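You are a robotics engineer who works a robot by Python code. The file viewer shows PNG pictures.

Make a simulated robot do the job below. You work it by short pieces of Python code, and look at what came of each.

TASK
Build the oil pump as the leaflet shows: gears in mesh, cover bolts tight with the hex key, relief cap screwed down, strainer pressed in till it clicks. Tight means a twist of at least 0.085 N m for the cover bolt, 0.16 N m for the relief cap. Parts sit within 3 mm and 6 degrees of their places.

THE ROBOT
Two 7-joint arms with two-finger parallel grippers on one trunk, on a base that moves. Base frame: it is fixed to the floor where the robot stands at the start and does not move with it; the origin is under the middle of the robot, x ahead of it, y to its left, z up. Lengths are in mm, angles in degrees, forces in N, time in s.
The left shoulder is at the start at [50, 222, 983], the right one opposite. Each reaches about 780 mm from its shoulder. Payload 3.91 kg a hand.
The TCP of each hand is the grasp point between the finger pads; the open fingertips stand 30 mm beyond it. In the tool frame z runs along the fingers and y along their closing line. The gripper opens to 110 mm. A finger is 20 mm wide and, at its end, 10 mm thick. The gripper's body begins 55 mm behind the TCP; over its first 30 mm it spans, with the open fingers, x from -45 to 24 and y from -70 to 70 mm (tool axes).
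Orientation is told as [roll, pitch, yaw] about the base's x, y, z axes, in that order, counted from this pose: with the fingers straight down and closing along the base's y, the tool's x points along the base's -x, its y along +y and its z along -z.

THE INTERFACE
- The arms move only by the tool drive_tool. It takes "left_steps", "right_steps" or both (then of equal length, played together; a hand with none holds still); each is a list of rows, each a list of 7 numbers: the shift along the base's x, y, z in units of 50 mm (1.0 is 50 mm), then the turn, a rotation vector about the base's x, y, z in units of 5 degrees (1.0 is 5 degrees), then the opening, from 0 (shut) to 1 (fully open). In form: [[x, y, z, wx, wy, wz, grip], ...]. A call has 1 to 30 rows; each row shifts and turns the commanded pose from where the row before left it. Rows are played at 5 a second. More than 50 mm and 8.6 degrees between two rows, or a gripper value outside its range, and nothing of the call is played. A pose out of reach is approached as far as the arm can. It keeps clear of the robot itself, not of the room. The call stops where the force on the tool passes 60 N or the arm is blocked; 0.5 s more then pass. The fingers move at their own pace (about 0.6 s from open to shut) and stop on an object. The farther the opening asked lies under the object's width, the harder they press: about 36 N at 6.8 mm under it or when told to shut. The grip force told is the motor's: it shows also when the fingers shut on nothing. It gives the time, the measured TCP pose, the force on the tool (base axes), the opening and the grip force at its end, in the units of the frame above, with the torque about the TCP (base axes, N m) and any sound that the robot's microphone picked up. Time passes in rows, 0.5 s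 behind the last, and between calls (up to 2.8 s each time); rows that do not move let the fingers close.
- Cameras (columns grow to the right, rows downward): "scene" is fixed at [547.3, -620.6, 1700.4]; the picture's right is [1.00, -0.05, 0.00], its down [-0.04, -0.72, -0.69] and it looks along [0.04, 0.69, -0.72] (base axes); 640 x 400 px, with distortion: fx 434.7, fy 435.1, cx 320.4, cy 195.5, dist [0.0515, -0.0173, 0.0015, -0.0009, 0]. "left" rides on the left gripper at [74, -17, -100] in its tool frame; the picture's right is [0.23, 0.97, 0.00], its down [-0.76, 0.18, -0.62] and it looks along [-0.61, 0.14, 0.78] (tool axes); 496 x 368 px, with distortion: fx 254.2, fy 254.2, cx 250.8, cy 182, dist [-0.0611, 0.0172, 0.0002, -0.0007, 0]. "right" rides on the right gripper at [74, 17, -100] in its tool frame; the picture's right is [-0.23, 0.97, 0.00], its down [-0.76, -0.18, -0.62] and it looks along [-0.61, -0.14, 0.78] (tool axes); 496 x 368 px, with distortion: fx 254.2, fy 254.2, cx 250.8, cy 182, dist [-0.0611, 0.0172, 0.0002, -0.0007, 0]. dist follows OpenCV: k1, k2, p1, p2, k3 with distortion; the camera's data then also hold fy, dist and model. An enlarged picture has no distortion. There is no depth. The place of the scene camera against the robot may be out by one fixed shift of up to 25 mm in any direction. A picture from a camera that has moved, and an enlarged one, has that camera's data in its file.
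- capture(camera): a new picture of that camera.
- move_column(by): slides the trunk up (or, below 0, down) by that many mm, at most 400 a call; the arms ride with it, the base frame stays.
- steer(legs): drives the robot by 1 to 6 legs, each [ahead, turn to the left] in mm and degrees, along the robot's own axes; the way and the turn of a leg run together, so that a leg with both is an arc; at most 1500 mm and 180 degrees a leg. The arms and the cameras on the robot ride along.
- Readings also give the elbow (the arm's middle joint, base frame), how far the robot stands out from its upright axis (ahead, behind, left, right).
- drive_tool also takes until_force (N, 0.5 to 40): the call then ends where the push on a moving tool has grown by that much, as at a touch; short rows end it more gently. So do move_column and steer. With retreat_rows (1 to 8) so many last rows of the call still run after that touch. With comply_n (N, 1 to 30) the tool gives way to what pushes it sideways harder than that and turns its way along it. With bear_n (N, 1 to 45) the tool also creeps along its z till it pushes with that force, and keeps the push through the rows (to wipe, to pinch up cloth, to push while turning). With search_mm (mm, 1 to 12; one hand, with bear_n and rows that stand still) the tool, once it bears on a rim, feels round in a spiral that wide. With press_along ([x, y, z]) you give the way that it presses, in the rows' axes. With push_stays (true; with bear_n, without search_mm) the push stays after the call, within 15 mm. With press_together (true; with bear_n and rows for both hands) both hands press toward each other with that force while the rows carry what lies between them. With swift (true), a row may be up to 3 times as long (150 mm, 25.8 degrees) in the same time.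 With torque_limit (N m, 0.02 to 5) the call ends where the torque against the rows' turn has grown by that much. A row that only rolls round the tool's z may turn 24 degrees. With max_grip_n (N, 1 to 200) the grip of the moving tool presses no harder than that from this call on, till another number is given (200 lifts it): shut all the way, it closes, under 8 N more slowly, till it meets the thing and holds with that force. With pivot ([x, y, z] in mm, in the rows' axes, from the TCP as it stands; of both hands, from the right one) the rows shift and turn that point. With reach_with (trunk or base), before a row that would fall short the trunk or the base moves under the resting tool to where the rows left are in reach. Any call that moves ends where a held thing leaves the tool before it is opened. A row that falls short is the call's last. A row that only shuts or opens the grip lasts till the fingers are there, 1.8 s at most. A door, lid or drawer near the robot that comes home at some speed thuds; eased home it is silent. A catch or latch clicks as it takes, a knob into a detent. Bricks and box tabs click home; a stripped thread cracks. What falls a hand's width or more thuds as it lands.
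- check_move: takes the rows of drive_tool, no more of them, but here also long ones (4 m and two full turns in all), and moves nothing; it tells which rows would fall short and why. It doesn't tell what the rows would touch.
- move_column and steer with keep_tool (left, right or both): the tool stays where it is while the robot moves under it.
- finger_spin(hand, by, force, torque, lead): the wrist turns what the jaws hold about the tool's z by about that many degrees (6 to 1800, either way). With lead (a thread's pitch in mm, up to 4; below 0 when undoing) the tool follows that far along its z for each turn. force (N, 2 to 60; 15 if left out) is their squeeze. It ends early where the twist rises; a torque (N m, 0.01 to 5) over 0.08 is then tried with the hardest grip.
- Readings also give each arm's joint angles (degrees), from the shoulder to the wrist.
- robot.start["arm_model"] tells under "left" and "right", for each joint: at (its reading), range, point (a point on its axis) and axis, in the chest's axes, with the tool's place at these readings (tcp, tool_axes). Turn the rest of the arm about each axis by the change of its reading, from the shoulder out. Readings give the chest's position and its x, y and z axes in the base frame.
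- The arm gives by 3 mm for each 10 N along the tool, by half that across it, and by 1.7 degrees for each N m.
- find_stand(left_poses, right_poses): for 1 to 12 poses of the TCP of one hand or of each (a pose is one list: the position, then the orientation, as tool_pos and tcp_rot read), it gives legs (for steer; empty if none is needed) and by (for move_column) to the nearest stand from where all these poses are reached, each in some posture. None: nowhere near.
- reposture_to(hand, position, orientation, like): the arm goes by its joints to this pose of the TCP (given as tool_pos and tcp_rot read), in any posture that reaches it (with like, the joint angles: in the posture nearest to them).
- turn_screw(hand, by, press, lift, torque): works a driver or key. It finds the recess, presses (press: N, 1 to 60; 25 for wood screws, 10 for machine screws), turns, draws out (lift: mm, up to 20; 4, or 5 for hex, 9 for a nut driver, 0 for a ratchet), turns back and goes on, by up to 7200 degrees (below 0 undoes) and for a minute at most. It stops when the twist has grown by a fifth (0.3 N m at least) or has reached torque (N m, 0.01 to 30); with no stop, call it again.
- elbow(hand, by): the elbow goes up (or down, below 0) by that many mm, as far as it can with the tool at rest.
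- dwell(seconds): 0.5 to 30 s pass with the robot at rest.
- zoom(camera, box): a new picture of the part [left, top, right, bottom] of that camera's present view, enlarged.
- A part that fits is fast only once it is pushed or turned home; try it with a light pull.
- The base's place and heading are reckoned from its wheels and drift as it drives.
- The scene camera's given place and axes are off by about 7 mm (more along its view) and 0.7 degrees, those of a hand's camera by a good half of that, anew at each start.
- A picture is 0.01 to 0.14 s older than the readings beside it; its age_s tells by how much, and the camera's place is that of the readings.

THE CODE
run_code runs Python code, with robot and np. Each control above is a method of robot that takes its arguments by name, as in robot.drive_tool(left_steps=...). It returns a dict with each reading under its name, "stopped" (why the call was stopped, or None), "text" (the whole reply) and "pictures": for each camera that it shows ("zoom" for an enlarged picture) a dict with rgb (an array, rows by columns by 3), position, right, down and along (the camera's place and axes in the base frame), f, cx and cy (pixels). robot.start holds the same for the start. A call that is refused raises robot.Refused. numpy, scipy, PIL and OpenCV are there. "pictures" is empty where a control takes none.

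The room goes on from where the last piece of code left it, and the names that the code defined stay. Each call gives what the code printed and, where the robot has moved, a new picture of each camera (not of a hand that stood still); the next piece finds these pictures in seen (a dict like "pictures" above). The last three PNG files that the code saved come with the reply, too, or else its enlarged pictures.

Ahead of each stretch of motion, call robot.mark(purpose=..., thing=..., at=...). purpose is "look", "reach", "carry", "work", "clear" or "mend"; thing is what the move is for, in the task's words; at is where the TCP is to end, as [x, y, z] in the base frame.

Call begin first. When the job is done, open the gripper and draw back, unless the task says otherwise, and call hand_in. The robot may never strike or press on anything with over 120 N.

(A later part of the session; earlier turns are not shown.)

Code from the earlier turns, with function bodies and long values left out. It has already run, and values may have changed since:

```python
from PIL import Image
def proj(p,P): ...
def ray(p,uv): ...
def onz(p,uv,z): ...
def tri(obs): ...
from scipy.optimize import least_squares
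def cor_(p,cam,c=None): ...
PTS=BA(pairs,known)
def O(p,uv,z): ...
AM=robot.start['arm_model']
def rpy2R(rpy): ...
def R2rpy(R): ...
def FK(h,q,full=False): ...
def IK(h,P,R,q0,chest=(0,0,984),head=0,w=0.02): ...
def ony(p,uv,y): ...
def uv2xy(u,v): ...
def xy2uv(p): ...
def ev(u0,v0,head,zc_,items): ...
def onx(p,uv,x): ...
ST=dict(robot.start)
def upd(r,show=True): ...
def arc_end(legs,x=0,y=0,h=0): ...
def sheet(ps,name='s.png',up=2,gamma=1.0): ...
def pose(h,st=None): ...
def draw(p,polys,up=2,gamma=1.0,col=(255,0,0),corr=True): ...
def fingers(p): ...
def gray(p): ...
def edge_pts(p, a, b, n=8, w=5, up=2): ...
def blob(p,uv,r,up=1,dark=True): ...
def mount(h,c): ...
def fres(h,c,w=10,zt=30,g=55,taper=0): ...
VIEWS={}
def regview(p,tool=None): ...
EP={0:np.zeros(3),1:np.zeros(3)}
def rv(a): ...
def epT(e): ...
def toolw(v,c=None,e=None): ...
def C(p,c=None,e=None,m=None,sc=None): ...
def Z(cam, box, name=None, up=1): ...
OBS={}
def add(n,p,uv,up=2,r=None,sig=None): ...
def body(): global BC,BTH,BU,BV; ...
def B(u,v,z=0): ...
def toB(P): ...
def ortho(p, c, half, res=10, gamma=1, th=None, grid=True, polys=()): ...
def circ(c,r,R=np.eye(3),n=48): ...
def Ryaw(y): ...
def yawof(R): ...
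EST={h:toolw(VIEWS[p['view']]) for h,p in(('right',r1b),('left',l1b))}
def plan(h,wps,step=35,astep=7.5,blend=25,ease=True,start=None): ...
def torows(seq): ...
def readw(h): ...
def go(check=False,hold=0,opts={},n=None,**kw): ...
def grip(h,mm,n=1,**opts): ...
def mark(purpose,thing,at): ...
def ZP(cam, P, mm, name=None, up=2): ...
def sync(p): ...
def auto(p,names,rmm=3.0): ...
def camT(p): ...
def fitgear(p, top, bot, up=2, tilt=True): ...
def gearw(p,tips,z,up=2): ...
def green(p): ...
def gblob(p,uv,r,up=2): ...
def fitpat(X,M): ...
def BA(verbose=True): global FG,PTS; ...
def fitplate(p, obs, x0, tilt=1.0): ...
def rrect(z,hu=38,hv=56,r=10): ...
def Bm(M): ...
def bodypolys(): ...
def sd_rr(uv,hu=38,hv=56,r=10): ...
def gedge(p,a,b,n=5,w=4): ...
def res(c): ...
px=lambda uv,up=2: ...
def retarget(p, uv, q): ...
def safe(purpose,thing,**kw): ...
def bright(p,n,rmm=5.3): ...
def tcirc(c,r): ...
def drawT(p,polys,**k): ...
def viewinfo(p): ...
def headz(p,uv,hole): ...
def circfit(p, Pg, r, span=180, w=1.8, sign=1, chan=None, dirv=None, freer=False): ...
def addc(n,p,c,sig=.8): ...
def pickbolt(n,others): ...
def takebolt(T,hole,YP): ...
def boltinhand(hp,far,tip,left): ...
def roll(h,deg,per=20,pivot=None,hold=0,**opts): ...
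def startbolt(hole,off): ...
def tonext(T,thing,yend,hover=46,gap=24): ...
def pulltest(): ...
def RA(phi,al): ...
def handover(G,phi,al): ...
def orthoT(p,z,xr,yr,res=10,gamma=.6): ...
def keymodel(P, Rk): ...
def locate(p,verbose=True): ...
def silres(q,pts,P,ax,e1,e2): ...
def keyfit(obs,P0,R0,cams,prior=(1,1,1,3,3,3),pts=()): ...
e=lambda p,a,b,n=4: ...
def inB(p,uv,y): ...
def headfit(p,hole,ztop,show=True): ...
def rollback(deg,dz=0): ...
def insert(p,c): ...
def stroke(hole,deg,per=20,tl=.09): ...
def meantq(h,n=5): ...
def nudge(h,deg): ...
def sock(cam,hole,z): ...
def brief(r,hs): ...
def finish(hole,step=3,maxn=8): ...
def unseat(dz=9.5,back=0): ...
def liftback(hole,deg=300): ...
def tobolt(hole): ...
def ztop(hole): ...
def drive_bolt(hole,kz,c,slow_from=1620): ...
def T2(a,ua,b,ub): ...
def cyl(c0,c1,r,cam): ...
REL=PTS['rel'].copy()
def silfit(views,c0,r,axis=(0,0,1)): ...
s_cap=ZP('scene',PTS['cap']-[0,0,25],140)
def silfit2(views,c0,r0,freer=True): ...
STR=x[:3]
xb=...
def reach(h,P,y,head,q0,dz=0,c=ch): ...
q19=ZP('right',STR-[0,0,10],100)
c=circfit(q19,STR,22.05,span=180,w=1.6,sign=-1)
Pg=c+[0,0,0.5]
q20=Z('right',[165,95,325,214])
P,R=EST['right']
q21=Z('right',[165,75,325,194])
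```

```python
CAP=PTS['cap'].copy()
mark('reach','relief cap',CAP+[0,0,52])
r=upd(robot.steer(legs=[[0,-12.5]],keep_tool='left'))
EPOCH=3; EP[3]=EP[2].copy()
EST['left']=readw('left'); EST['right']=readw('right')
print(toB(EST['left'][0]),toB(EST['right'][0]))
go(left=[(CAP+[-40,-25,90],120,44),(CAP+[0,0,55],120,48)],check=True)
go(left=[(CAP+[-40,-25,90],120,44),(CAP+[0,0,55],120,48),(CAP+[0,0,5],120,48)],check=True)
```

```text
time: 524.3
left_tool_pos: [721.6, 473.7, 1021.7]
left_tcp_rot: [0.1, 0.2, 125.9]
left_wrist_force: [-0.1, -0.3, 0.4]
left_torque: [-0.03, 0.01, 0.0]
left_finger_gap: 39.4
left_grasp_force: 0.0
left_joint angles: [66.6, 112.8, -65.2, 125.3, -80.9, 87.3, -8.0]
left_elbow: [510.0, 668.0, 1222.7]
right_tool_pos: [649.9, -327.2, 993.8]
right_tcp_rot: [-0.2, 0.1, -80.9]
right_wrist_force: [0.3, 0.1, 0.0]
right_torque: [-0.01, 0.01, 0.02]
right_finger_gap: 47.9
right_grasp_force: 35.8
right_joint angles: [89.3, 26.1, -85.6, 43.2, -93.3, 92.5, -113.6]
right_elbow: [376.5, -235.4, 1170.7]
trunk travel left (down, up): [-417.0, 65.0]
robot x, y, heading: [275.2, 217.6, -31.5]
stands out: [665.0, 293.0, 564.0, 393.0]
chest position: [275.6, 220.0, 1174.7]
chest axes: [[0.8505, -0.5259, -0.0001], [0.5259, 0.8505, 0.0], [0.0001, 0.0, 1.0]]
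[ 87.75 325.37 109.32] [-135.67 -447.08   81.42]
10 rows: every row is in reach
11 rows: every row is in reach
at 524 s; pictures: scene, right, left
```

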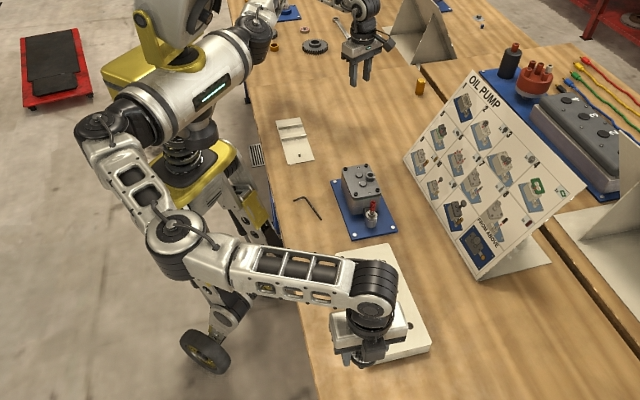

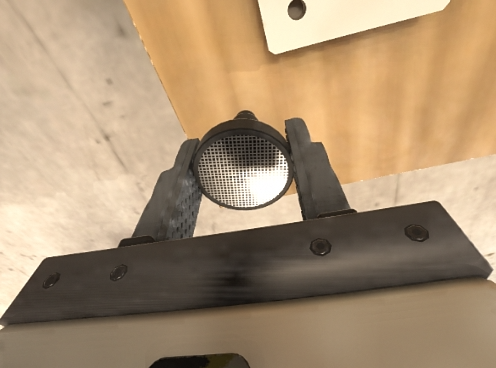

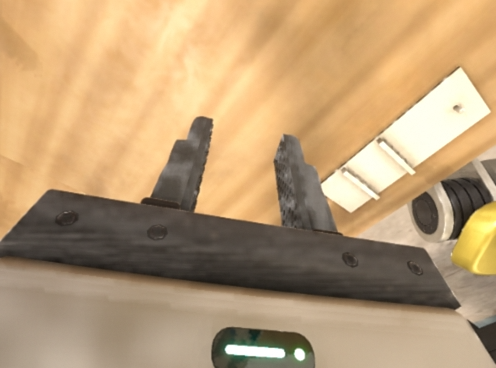

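```python
HP=np.array([677.7,-279.0,880.3]); PEG=np.array([542.9,307.1,854.3])
d1=ZP('right',HP,60); d2=ZP('left',PEG,80)
Image.fromarray(draw(d1,[circ(HP,6.65)])).save('r.png'); Image.fromarray(draw(d2,[circ(PEG,3)])).save('l.png')
```

```text
at 524 s; pictures: r.png, l.png
```

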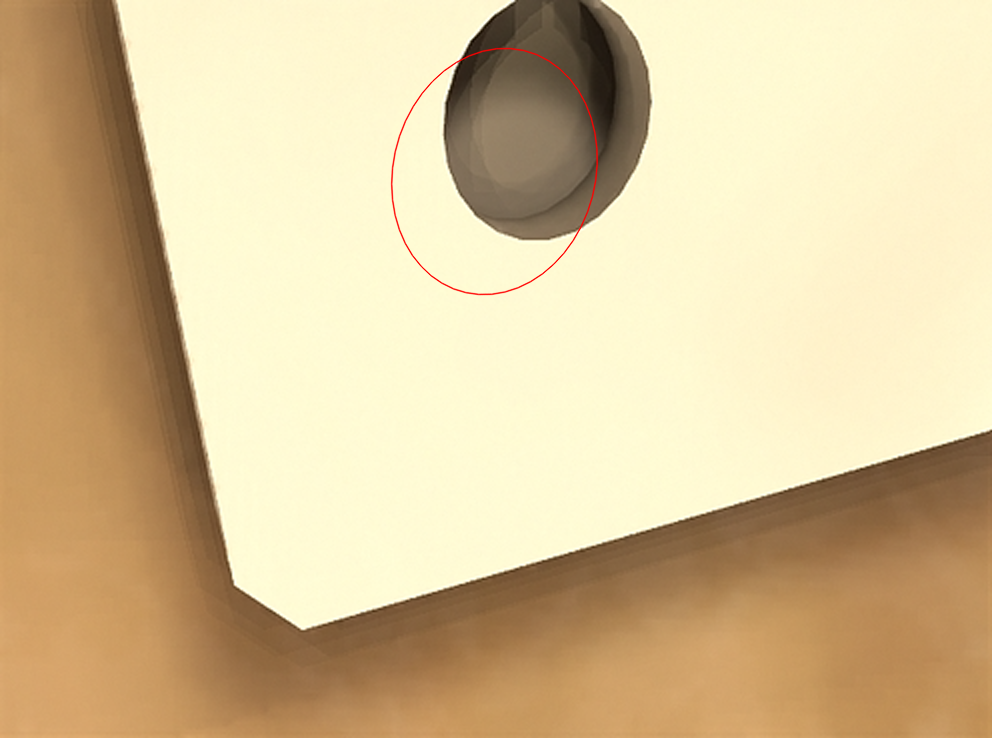

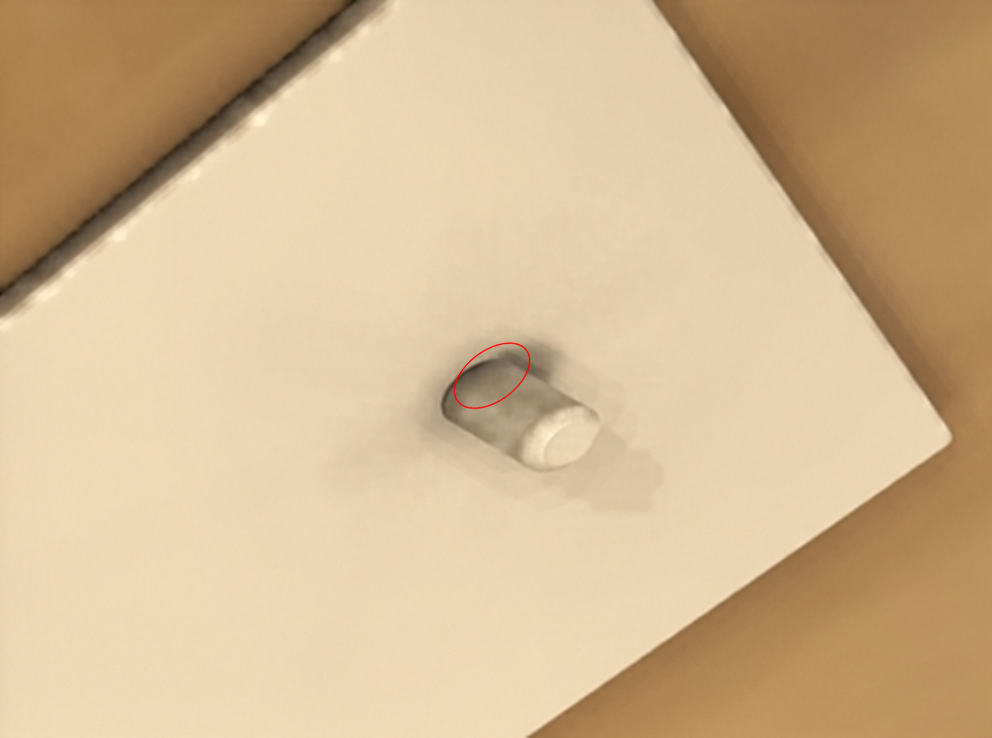

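```python
def f(e):
    EP[3]=e
    return np.r_[(O(d1,px((548,115)),880.3)-HP)[:2],(O(d2,px((481,391)),854.3)-PEG)[:2]*.7]
s=least_squares(f,EP[2].copy()); EP[3]=s.x; print(s.x,s.fun)
sync(d1); sync(d2)
safe('reach','relief cap',left=[(CAP+[-40,-25,92],120,46),(CAP+[0,0,55],120,50)])
c1=ZP('left',CAP-[0,0,15],90)
Image.fromarray(draw(c1,cyl(CAP,CAP-[0,0,48],13.5,C(c1)['position']))).save('l.png')
print(ST['left_joint angles'],toolw(VIEWS[c1['view']])[0]-EST['left'][0])
```

```text
[-2.   -9.71 -1.42] [-0.05  0.24  0.08 -0.34]
t 526.9 l B [344.6 424.9  42.2] rpy [  0.2  -0.1 120. ] gap 50.4 F [-0.5, -0.7, -0.3] Tz -0.03 j7 -67.2  
[68.6, 72.0, -59.1, 33.5, -102.3, 90.5, -67.2] [ 0.62 -0.14  0.62]
at 527 s; pictures: scene, left, l.png
```

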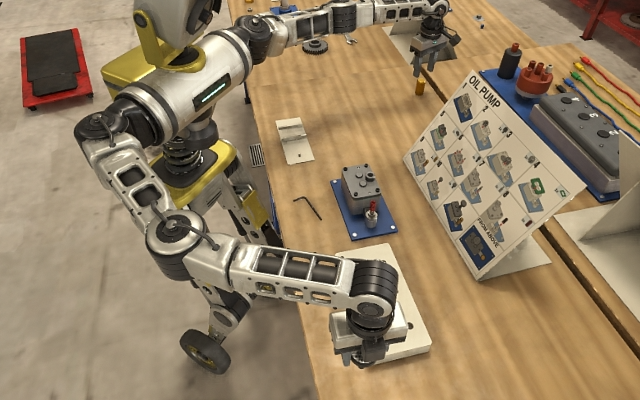

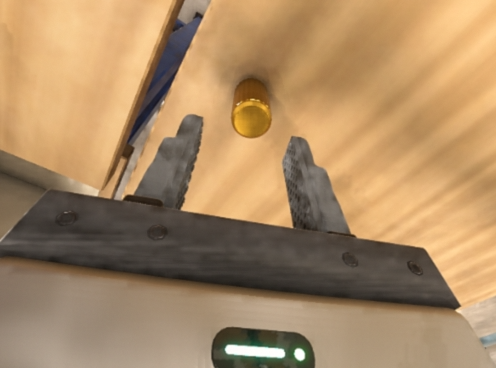

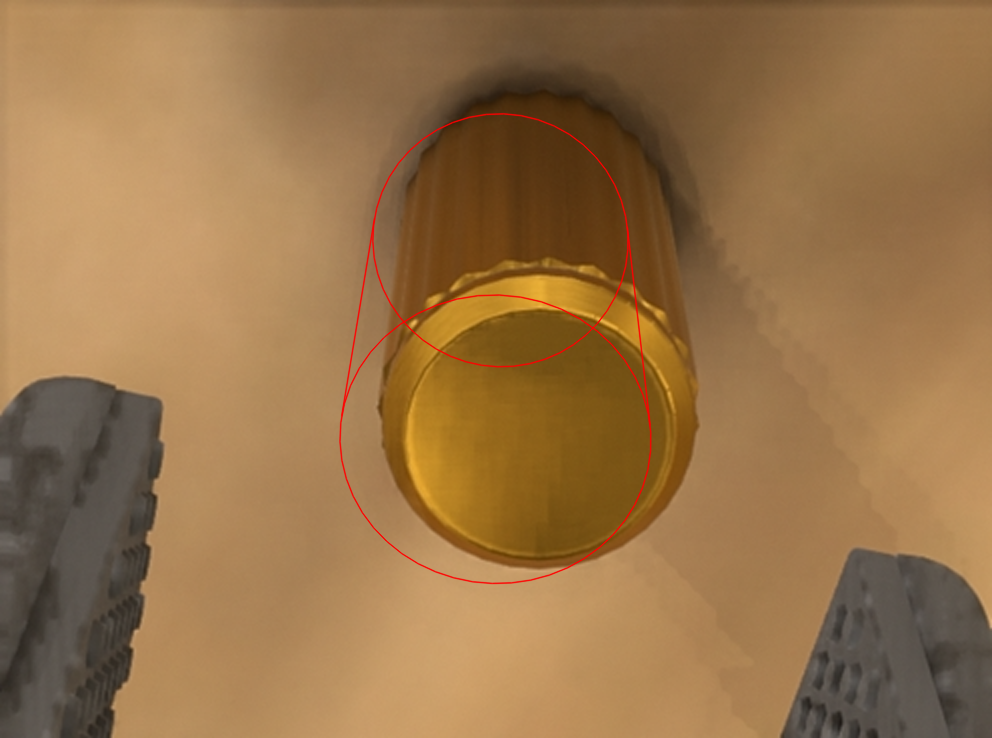

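```python
top=[(540,309),(404,432),(676,435),(540,557),(443,345),(637,347),(445,522),(636,522)]
bot=[(545,90),(422,155),(660,163),(480,103),(610,107)]
def f(x):
    o=[np.linalg.norm(O(c1,px(u),x[2])[:2]-x[:2])-x[3] for u in top]
    o+=[np.linalg.norm(O(c1,px(u),850.3)[:2]-x[:2])-x[4] for u in bot]
    return o+[(x[4]-14.2)*1]
s=least_squares(f,np.r_[CAP,12,14]); print(s.x,np.round(s.fun,2)); CAPT=s.x[:3]
Image.fromarray(draw(c1,cyl(CAPT-[0,0,4],np.r_[CAPT[:2],850.3],s.x[4],C(c1)['position'])+[circ(CAPT,s.x[3])])).save('l.png')
Image.fromarray(draw(s_cap,cyl(CAPT-[0,0,4],np.r_[CAPT[:2],850.3],s.x[4],C(s_cap)['position'])+[circ(CAPT,s.x[3])])).save('s.png')
```

```text
[958.57 605.13 900.42  11.55  14.26] [-0.11  0.17  0.03 -0.14  0.13 -0.14  0.03  0.03 -0.1  -0.07  0.14 -0.12  0.22  0.06]
at 527 s; pictures: l.png, s.png
```

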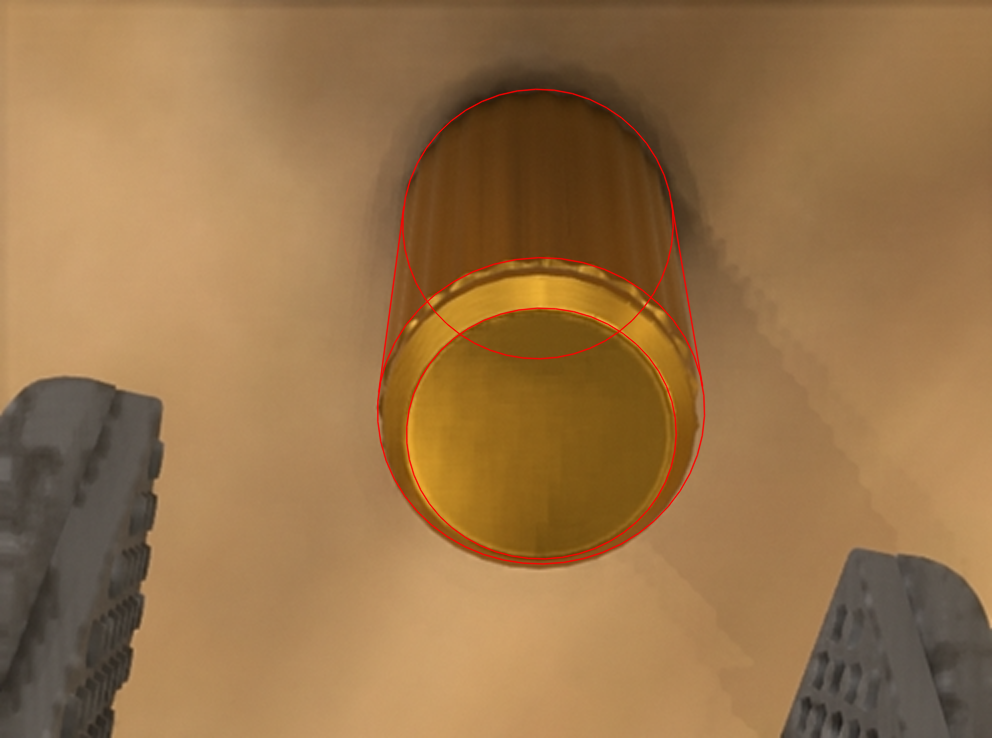

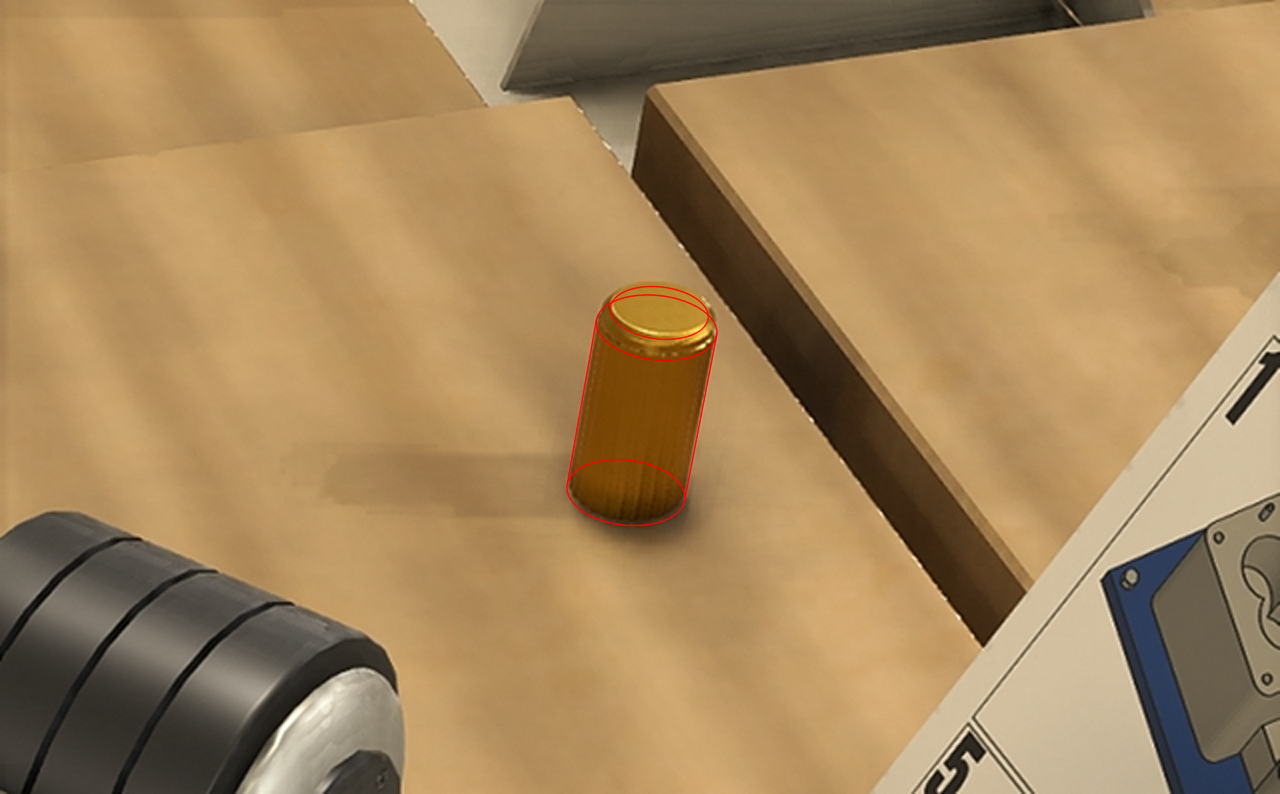

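```python
sync(c1)
Pg=CAPT+[0,0,8]
safe('reach','relief cap',left=[(Pg+[0,0,28],120,46),(Pg,120,40)],step=12)
c2=Z('left',[190,95,310,184]); cL=camT(c2)
Image.fromarray(drawT(c2,cyl([0,0,12],[0,0,58],14.2,cL['position'])+[circ([0,0,8],11.55)])).save('l.png')
print(toolw(VIEWS[c2['view']])[0]-Pg)
```

```text
t 528.7 l B [340.8 422.4  -4.5] rpy [ -0.2   0.1 120.1] gap 40.3 F [0.2, 0.7, 0.2] Tz 0.0 j7 -65.9  
[-0.76  0.11  0.05]
at 529 s; pictures: scene, left, l.png
```

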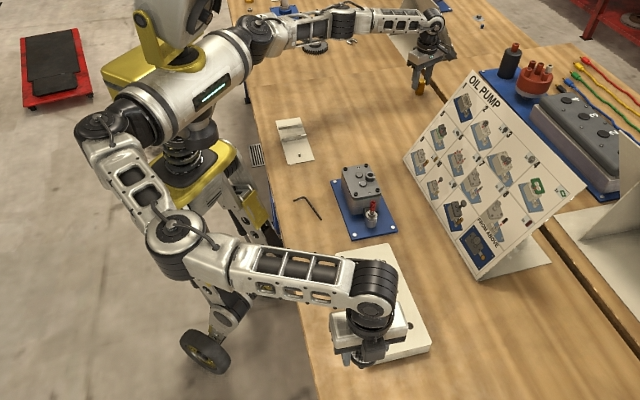

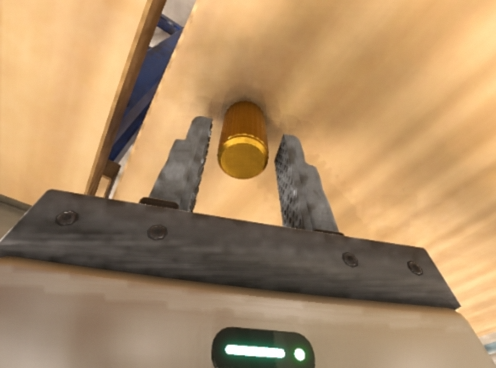

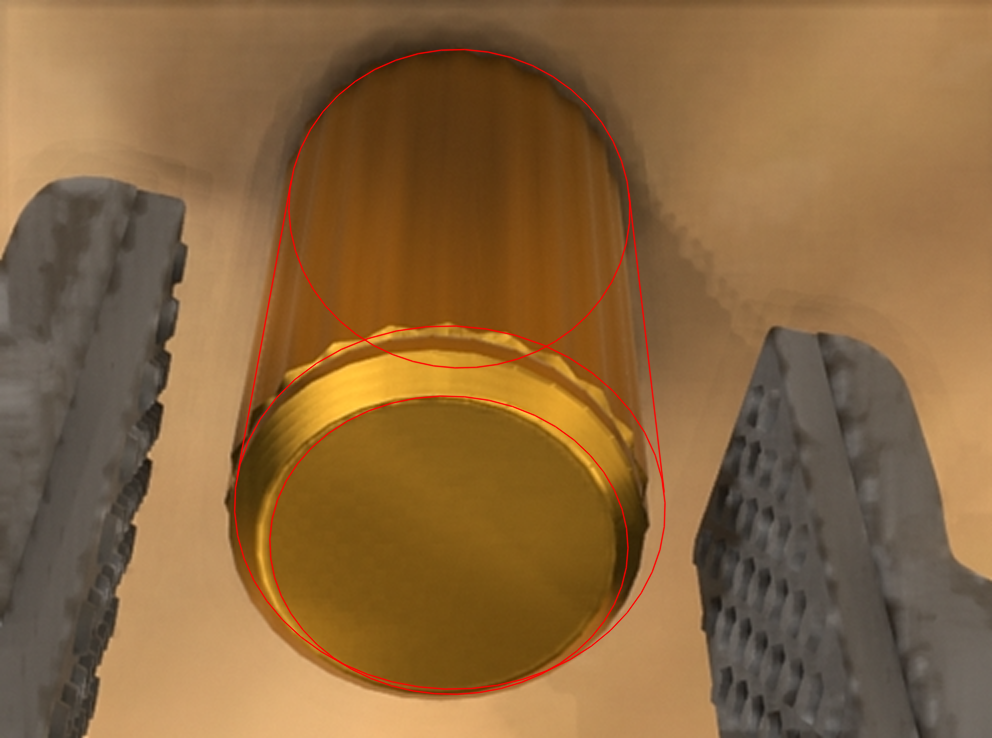

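```python
print(AM['left']['range'])
grip('left',0,max_grip_n=30)
print(ST['left_grasp_force'])
P,R=EST['left']
kw=dict(left=[(P+[-8,-4,45],122,0),(B(140,250,110),160,0),(B(10,-30,118),222,0),(REL+[0,0,108],235,0)])
if 24<ST['left_finger_gap']<30:
    safe('carry','relief cap',**kw)
    c3=Z('left',[170,25,330,144]); s23=ZP('scene',REL+[0,0,40],140)
    Pt,Rt=toolw(VIEWS[c3['view']])
    Image.fromarray(draw(c3,[PTS[n][None] for n in('pbA','pbD','dM','rel')]+[circ(REL,9),circ(REL-[0,0,8],14)]+cyl(Pt+Rt@[0,0,12],Pt+Rt@[0,0,58],14.2,C(c3)['position']))).save('l.png')
    Image.fromarray(draw(s23,cyl(Pt+Rt@[0,0,12],Pt+Rt@[0,0,58],14.2,C(s23)['position']))).save('s.png')
    print(ST['left_joint angles'])
```

```text
[[-66.0, 170.0], [-23.0, 147.0], [-147.0, 147.0], [2.0, 144.0], [-164.0, 164.0], [-115.0, 115.0], [-172.0, 172.0]]
t 529.5 l B [340.8 422.4  -4.3] rpy [ -0.2   0.1 120.1] gap 26.5 F [-0.1, -0.5, 0.6] Tz 0.04 j7 -65.9  
29.7
t 534.1 l B [  0.1 -92.1  94.8] rpy [  -0.1   -0.2 -125. ] gap 26.5 F [-0.2, 0.2, -1.2] Tz -0.02 j7 153.0  
[86.3, 26.6, -80.6, 91.9, -92.9, 97.8, 153.0]
at 534 s; pictures: scene, left, l.png, s.png
```

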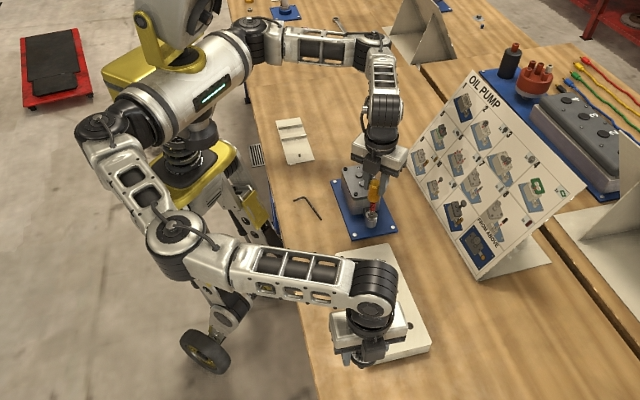

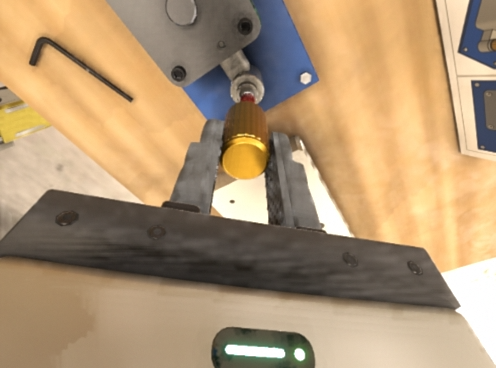

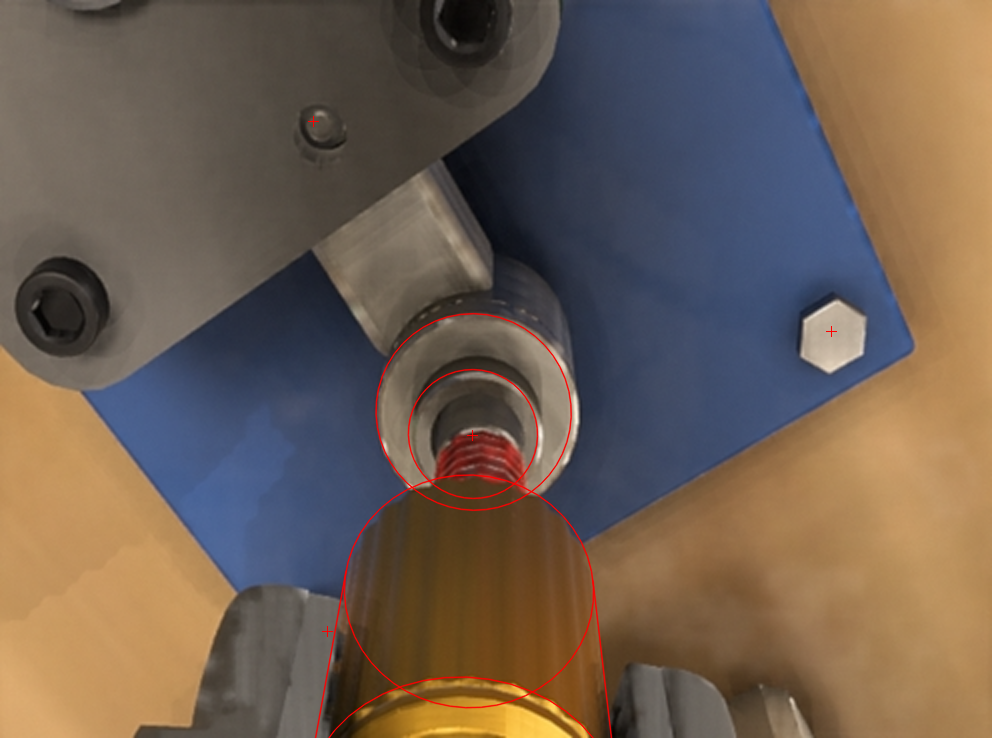

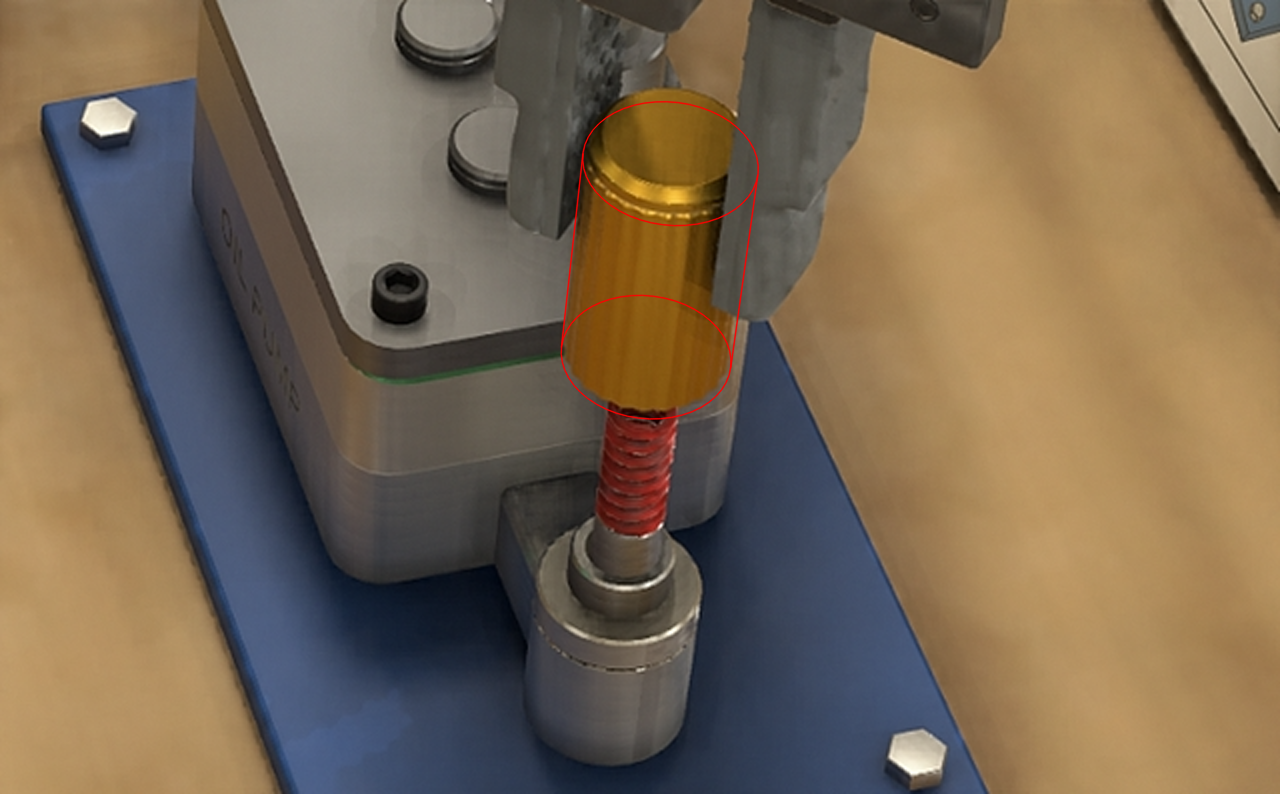

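```python
c4=Z('left',[205,70,285,129])
SH=REL-[0,0,8]
g=O(c3,px((477,413)),SH[2])
Image.fromarray(draw(c4,[circ(g,14),circ(g,9),circ(g+[0,0,8],6.55)])).save('l.png')
print(proj(C(c3),PTS['pbA'])*2, proj(C(c3),PTS['dM'])*2, proj(C(c3),B(27.6,-46,15.45))*2)
```

```text
[[326.33 630.9 ]] [[312.83 120.41]] [[456.39  10.99]]
at 534 s; pictures: l.png
```

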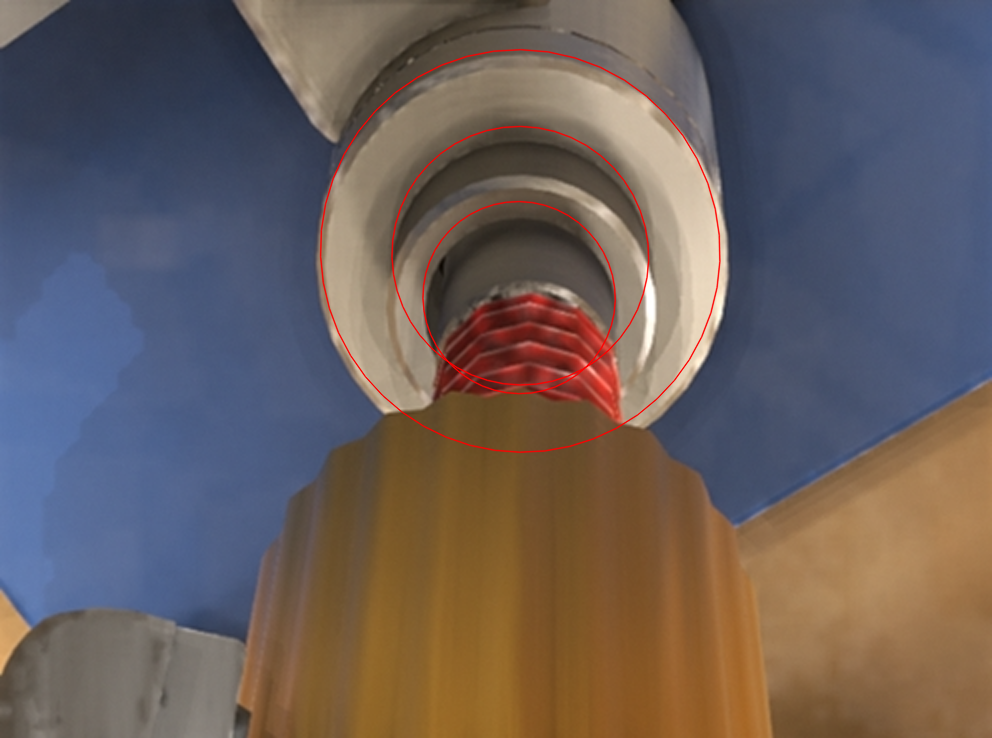

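```python
g=O(c4,px((523,313)),REL[2])
c=circfit(c4,g,6.55,span=75,w=0.7,sign=1,dirv=C(c4)['position']-REL)
OBS['rel'].append((c4,proj(C(c4),c)[0],0.4))
add('pbD',c3,(832.5,336)); add('dM',c3,(320,126))
locate(c3)
Pt,Rt=toolw(VIEWS[c3['view']])
print('head A',toB(O(c3,px((55,315)),BC[2]+15.45)))
c5=Z('left',[190,95,310,184])
X=silfit([(c4,[(462,391),(548,394),(386,415),(332,450),(288,498),(648,430),(698,472),(736,523)]),(s23,[(640,409),(595,398),(570,376),(690,403),(720,380)])],Pt+Rt@[0,0,58],14.2)
print('cap end in tool',Rt.T@(X-Pt),'vs rel',X-REL)
Xt=silfit([(s23,[(665,88),(604,135),(672,186)])],Pt+Rt@[0,0,8],11.55) 
Image.fromarray(drawT(c5,cyl([0,0,12],[0,0,58],14.2,cL['position'])+[circ([0,0,8],11.55)])).save('l.png')
Image.fromarray(draw(s23,[circ(X,14.2),circ(X+[0,0,50],11.55),circ(SH,14)])).save('s.png')
```

```text
circfit [  0.03 -92.93 -12.29] shift [-0.19 -0.07  0.  ] r 6.55 mad 0.028
located B [ -0.41 -91.57  95.48] rpy [  -0.03   -0.22 -124.93] vs est [-0.31  0.31 -0.24] c [-0.43  0.82 -0.19  0.02 -0.01  0.01] res 1.184166640604821
head A [-28.16 -45.72  15.45]
sil res [ 0.4 -0.8 -0.2 -0.4  0.3  0.1 -0.2  0.5 -0.7  0.8  0.5 -0.3 -0.4]
cap end in tool [ 0.24  0.15 56.92] vs rel [-0.2   0.26 50.85]
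sil res [ 0.1 -0.  -0.1]
at 534 s; pictures: l.png, s.png
```

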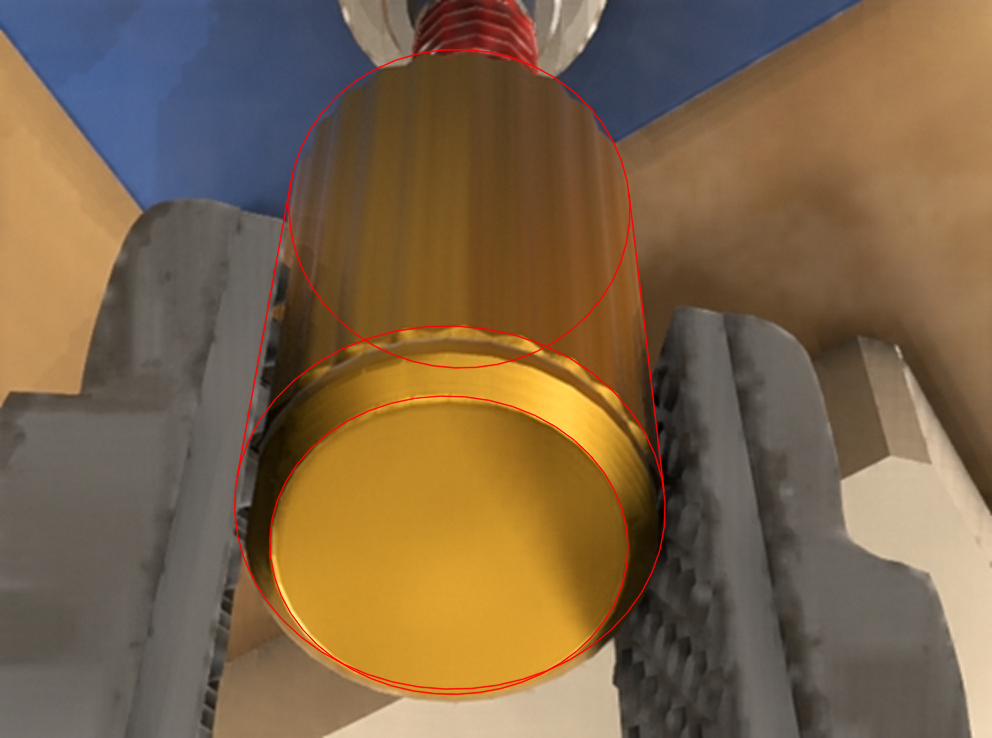

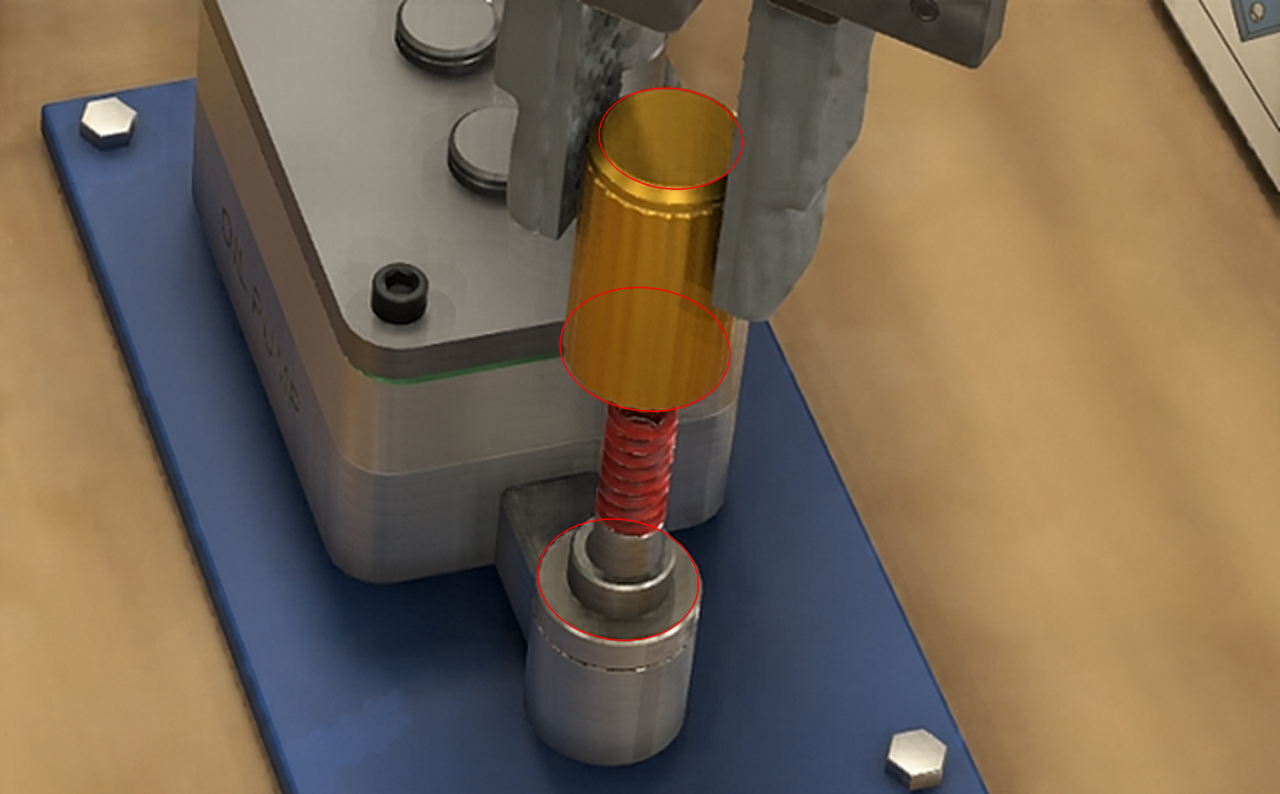

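```python
CE=Rt.T@(X-Pt)
P,R=EST['left']
mark('carry','relief cap',P-[0,0,53])
r=go(left=[(P+[0.1,-0.1,-47.5],R,0)],step=5,ease=False,opts=dict(until_force=3))
c6=Z('left',[205,70,285,129]); s24=ZP('scene',REL+[0,0,20],140)
Pt,Rt=toolw(VIEWS[c6['view']]); print(Pt+Rt@CE-REL)
Image.fromarray(draw(c6,[circ(SH,14),circ(SH,9)])).save('l.png')
Image.fromarray(draw(s24,[circ(REL+[0,0,3.3],14.2),circ(REL+[0,0,53.3],11.55)])).save('s.png')
```

```text
t 536.5 l B [ -0.7 -91.2  46.9] rpy [  -0.1   -0.2 -125.1] gap 26.5 F [-0.2, 1.7, -0.9] Tz -0.02 j7 152.5  
[-0.25 -0.11  2.65]
at 537 s; pictures: scene, left, l.png, s.png
```

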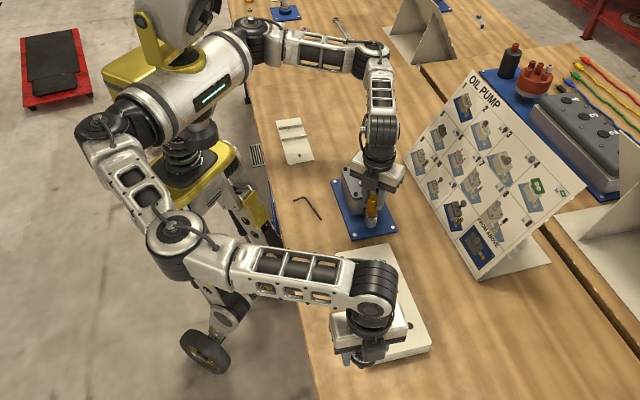

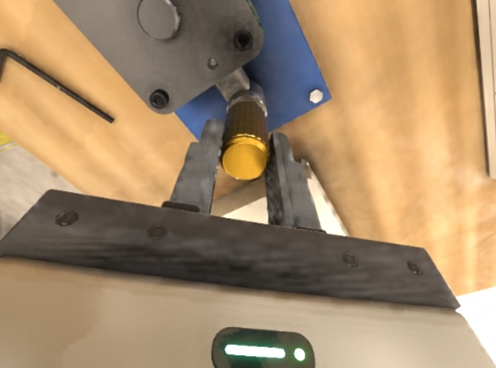

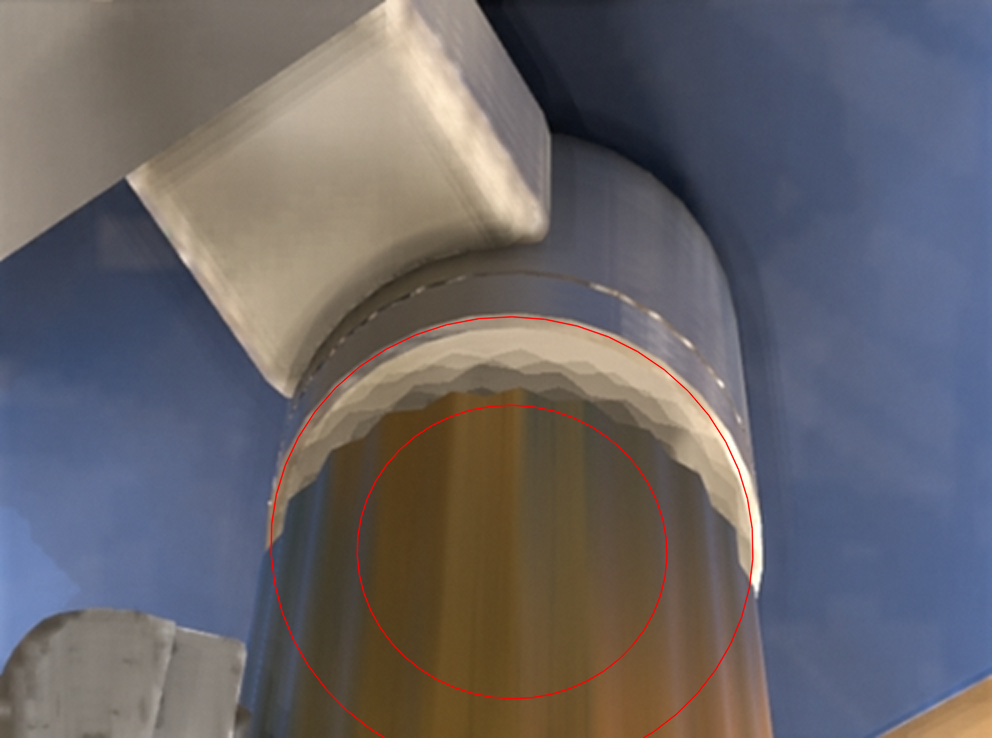

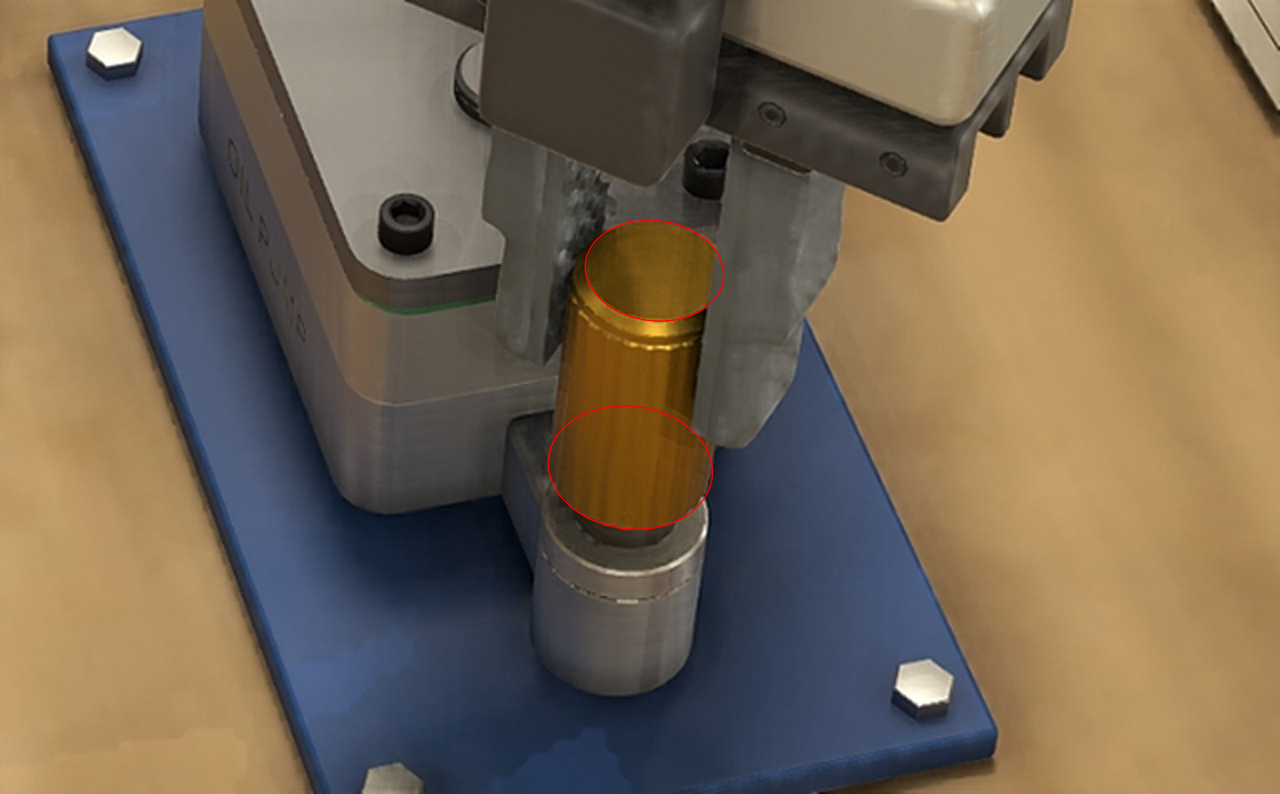

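```python
P,R=EST['left']
r=go(left=[(P+[0.1,0,-11],R,0)],step=1.3,ease=False,opts=dict(until_force=4))
c7=Z('left',[205,70,285,129]); s25=ZP('scene',REL+[0,0,20],140)
Pt,Rt=toolw(VIEWS[c7['view']]); print(Pt+Rt@CE-REL)
Image.fromarray(draw(c7,[circ(SH,14)])).save('l.png')
Image.fromarray(draw(s25,[circ(REL+[0,0,50+dz],11.55) for dz in (0,-4,-8)])).save('s.png')
```

```text
t 538.2 l B [ -0.1 -92.7  43.9] rpy [  -0.2    0.  -125.2] gap 26.5 F [0.4, -1.8, 0.5] Tz 0.0 j7 152.4 stopped in row 6 (left hand): the force on the tool changed by as much as w 
  est reset left
[-0.51 -1.28  0.27]
at 538 s; pictures: scene, left, l.png, s.png
```

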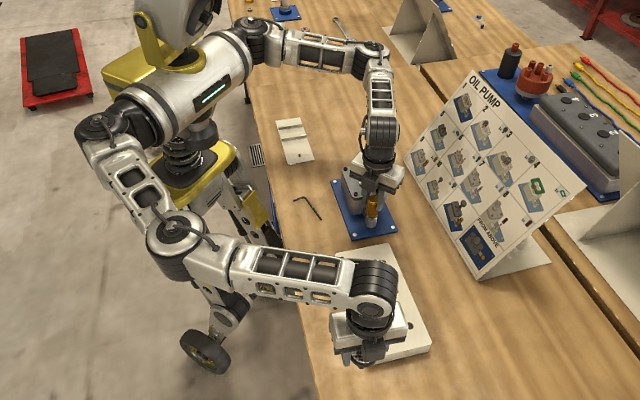

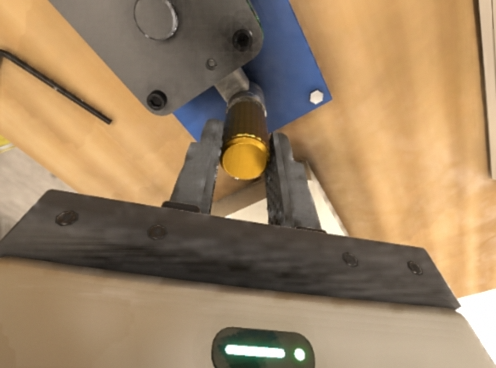

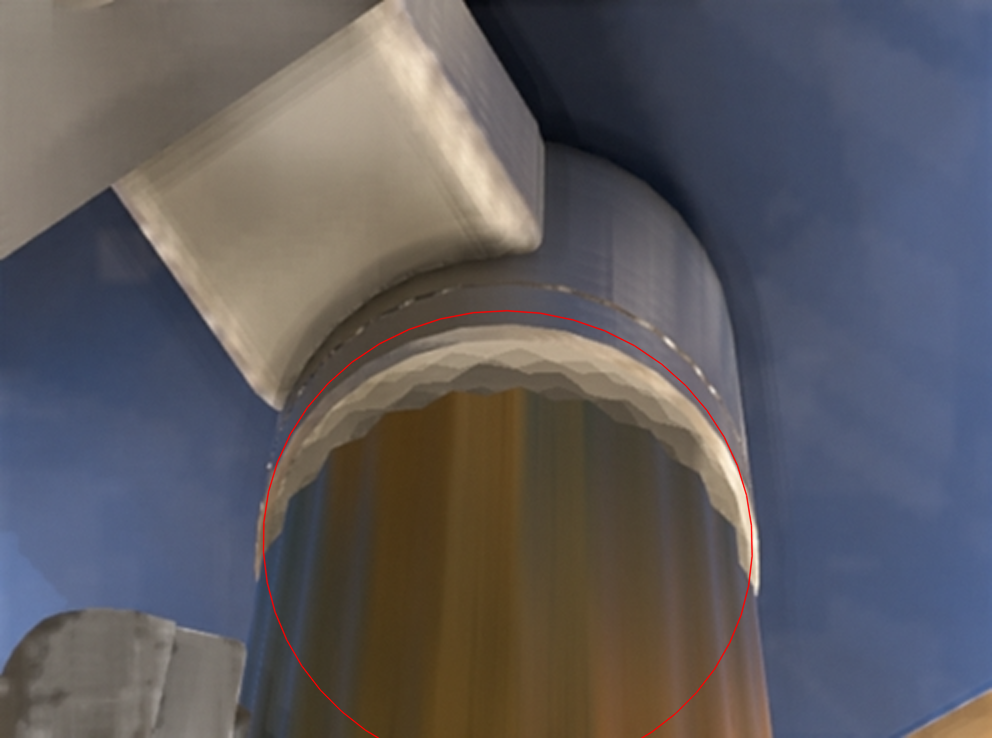

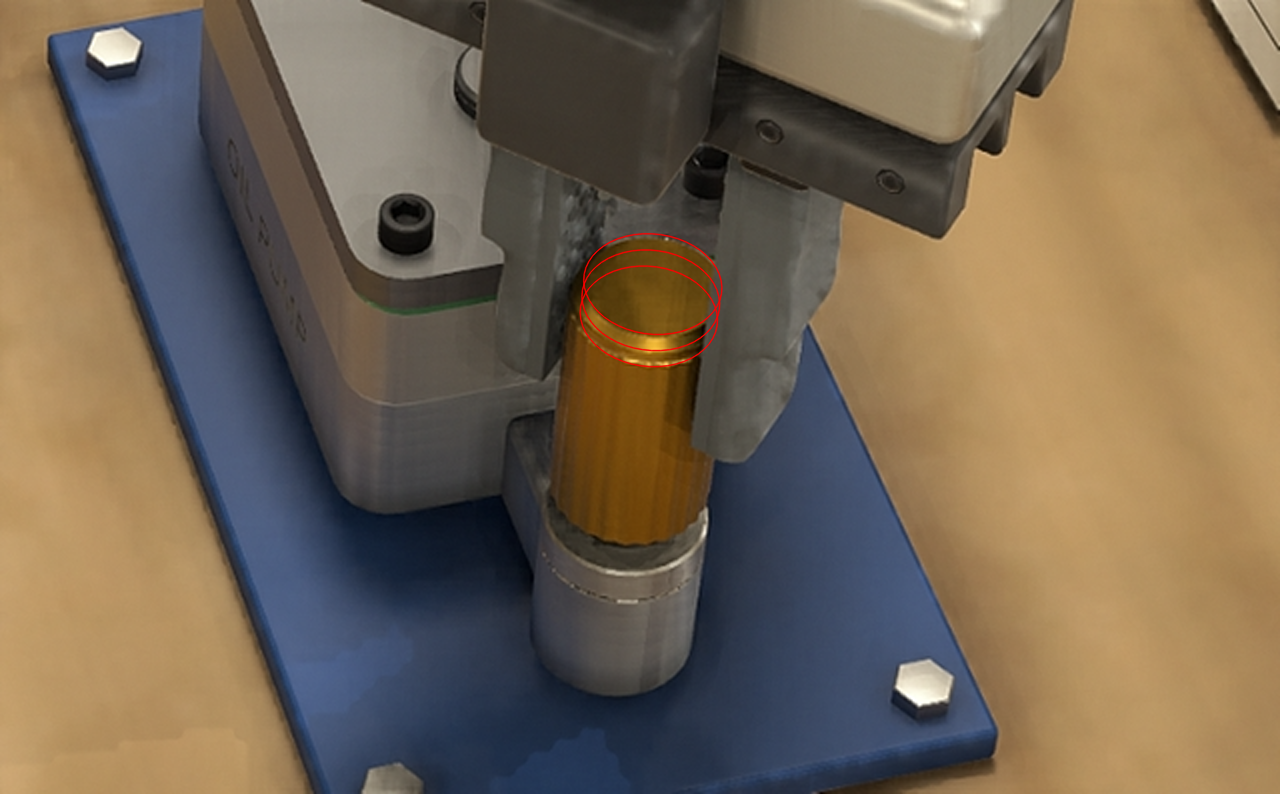

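```python
c8=Z('left',[170,25,330,144])
Image.fromarray(draw(c8,[PTS[n][None] for n in('pbD','dM')]+[B(-28.1,-45.8,15.45)[None],B(27.6,-45.9,15.45)[None]])).save('l.png')
print([np.round(proj(C(c8),PTS[n])[0]*2+.5) for n in ('pbD','dM')])
```

```text
[array([901., 439.]), array([259., 225.])]
at 538 s; pictures: l.png
```

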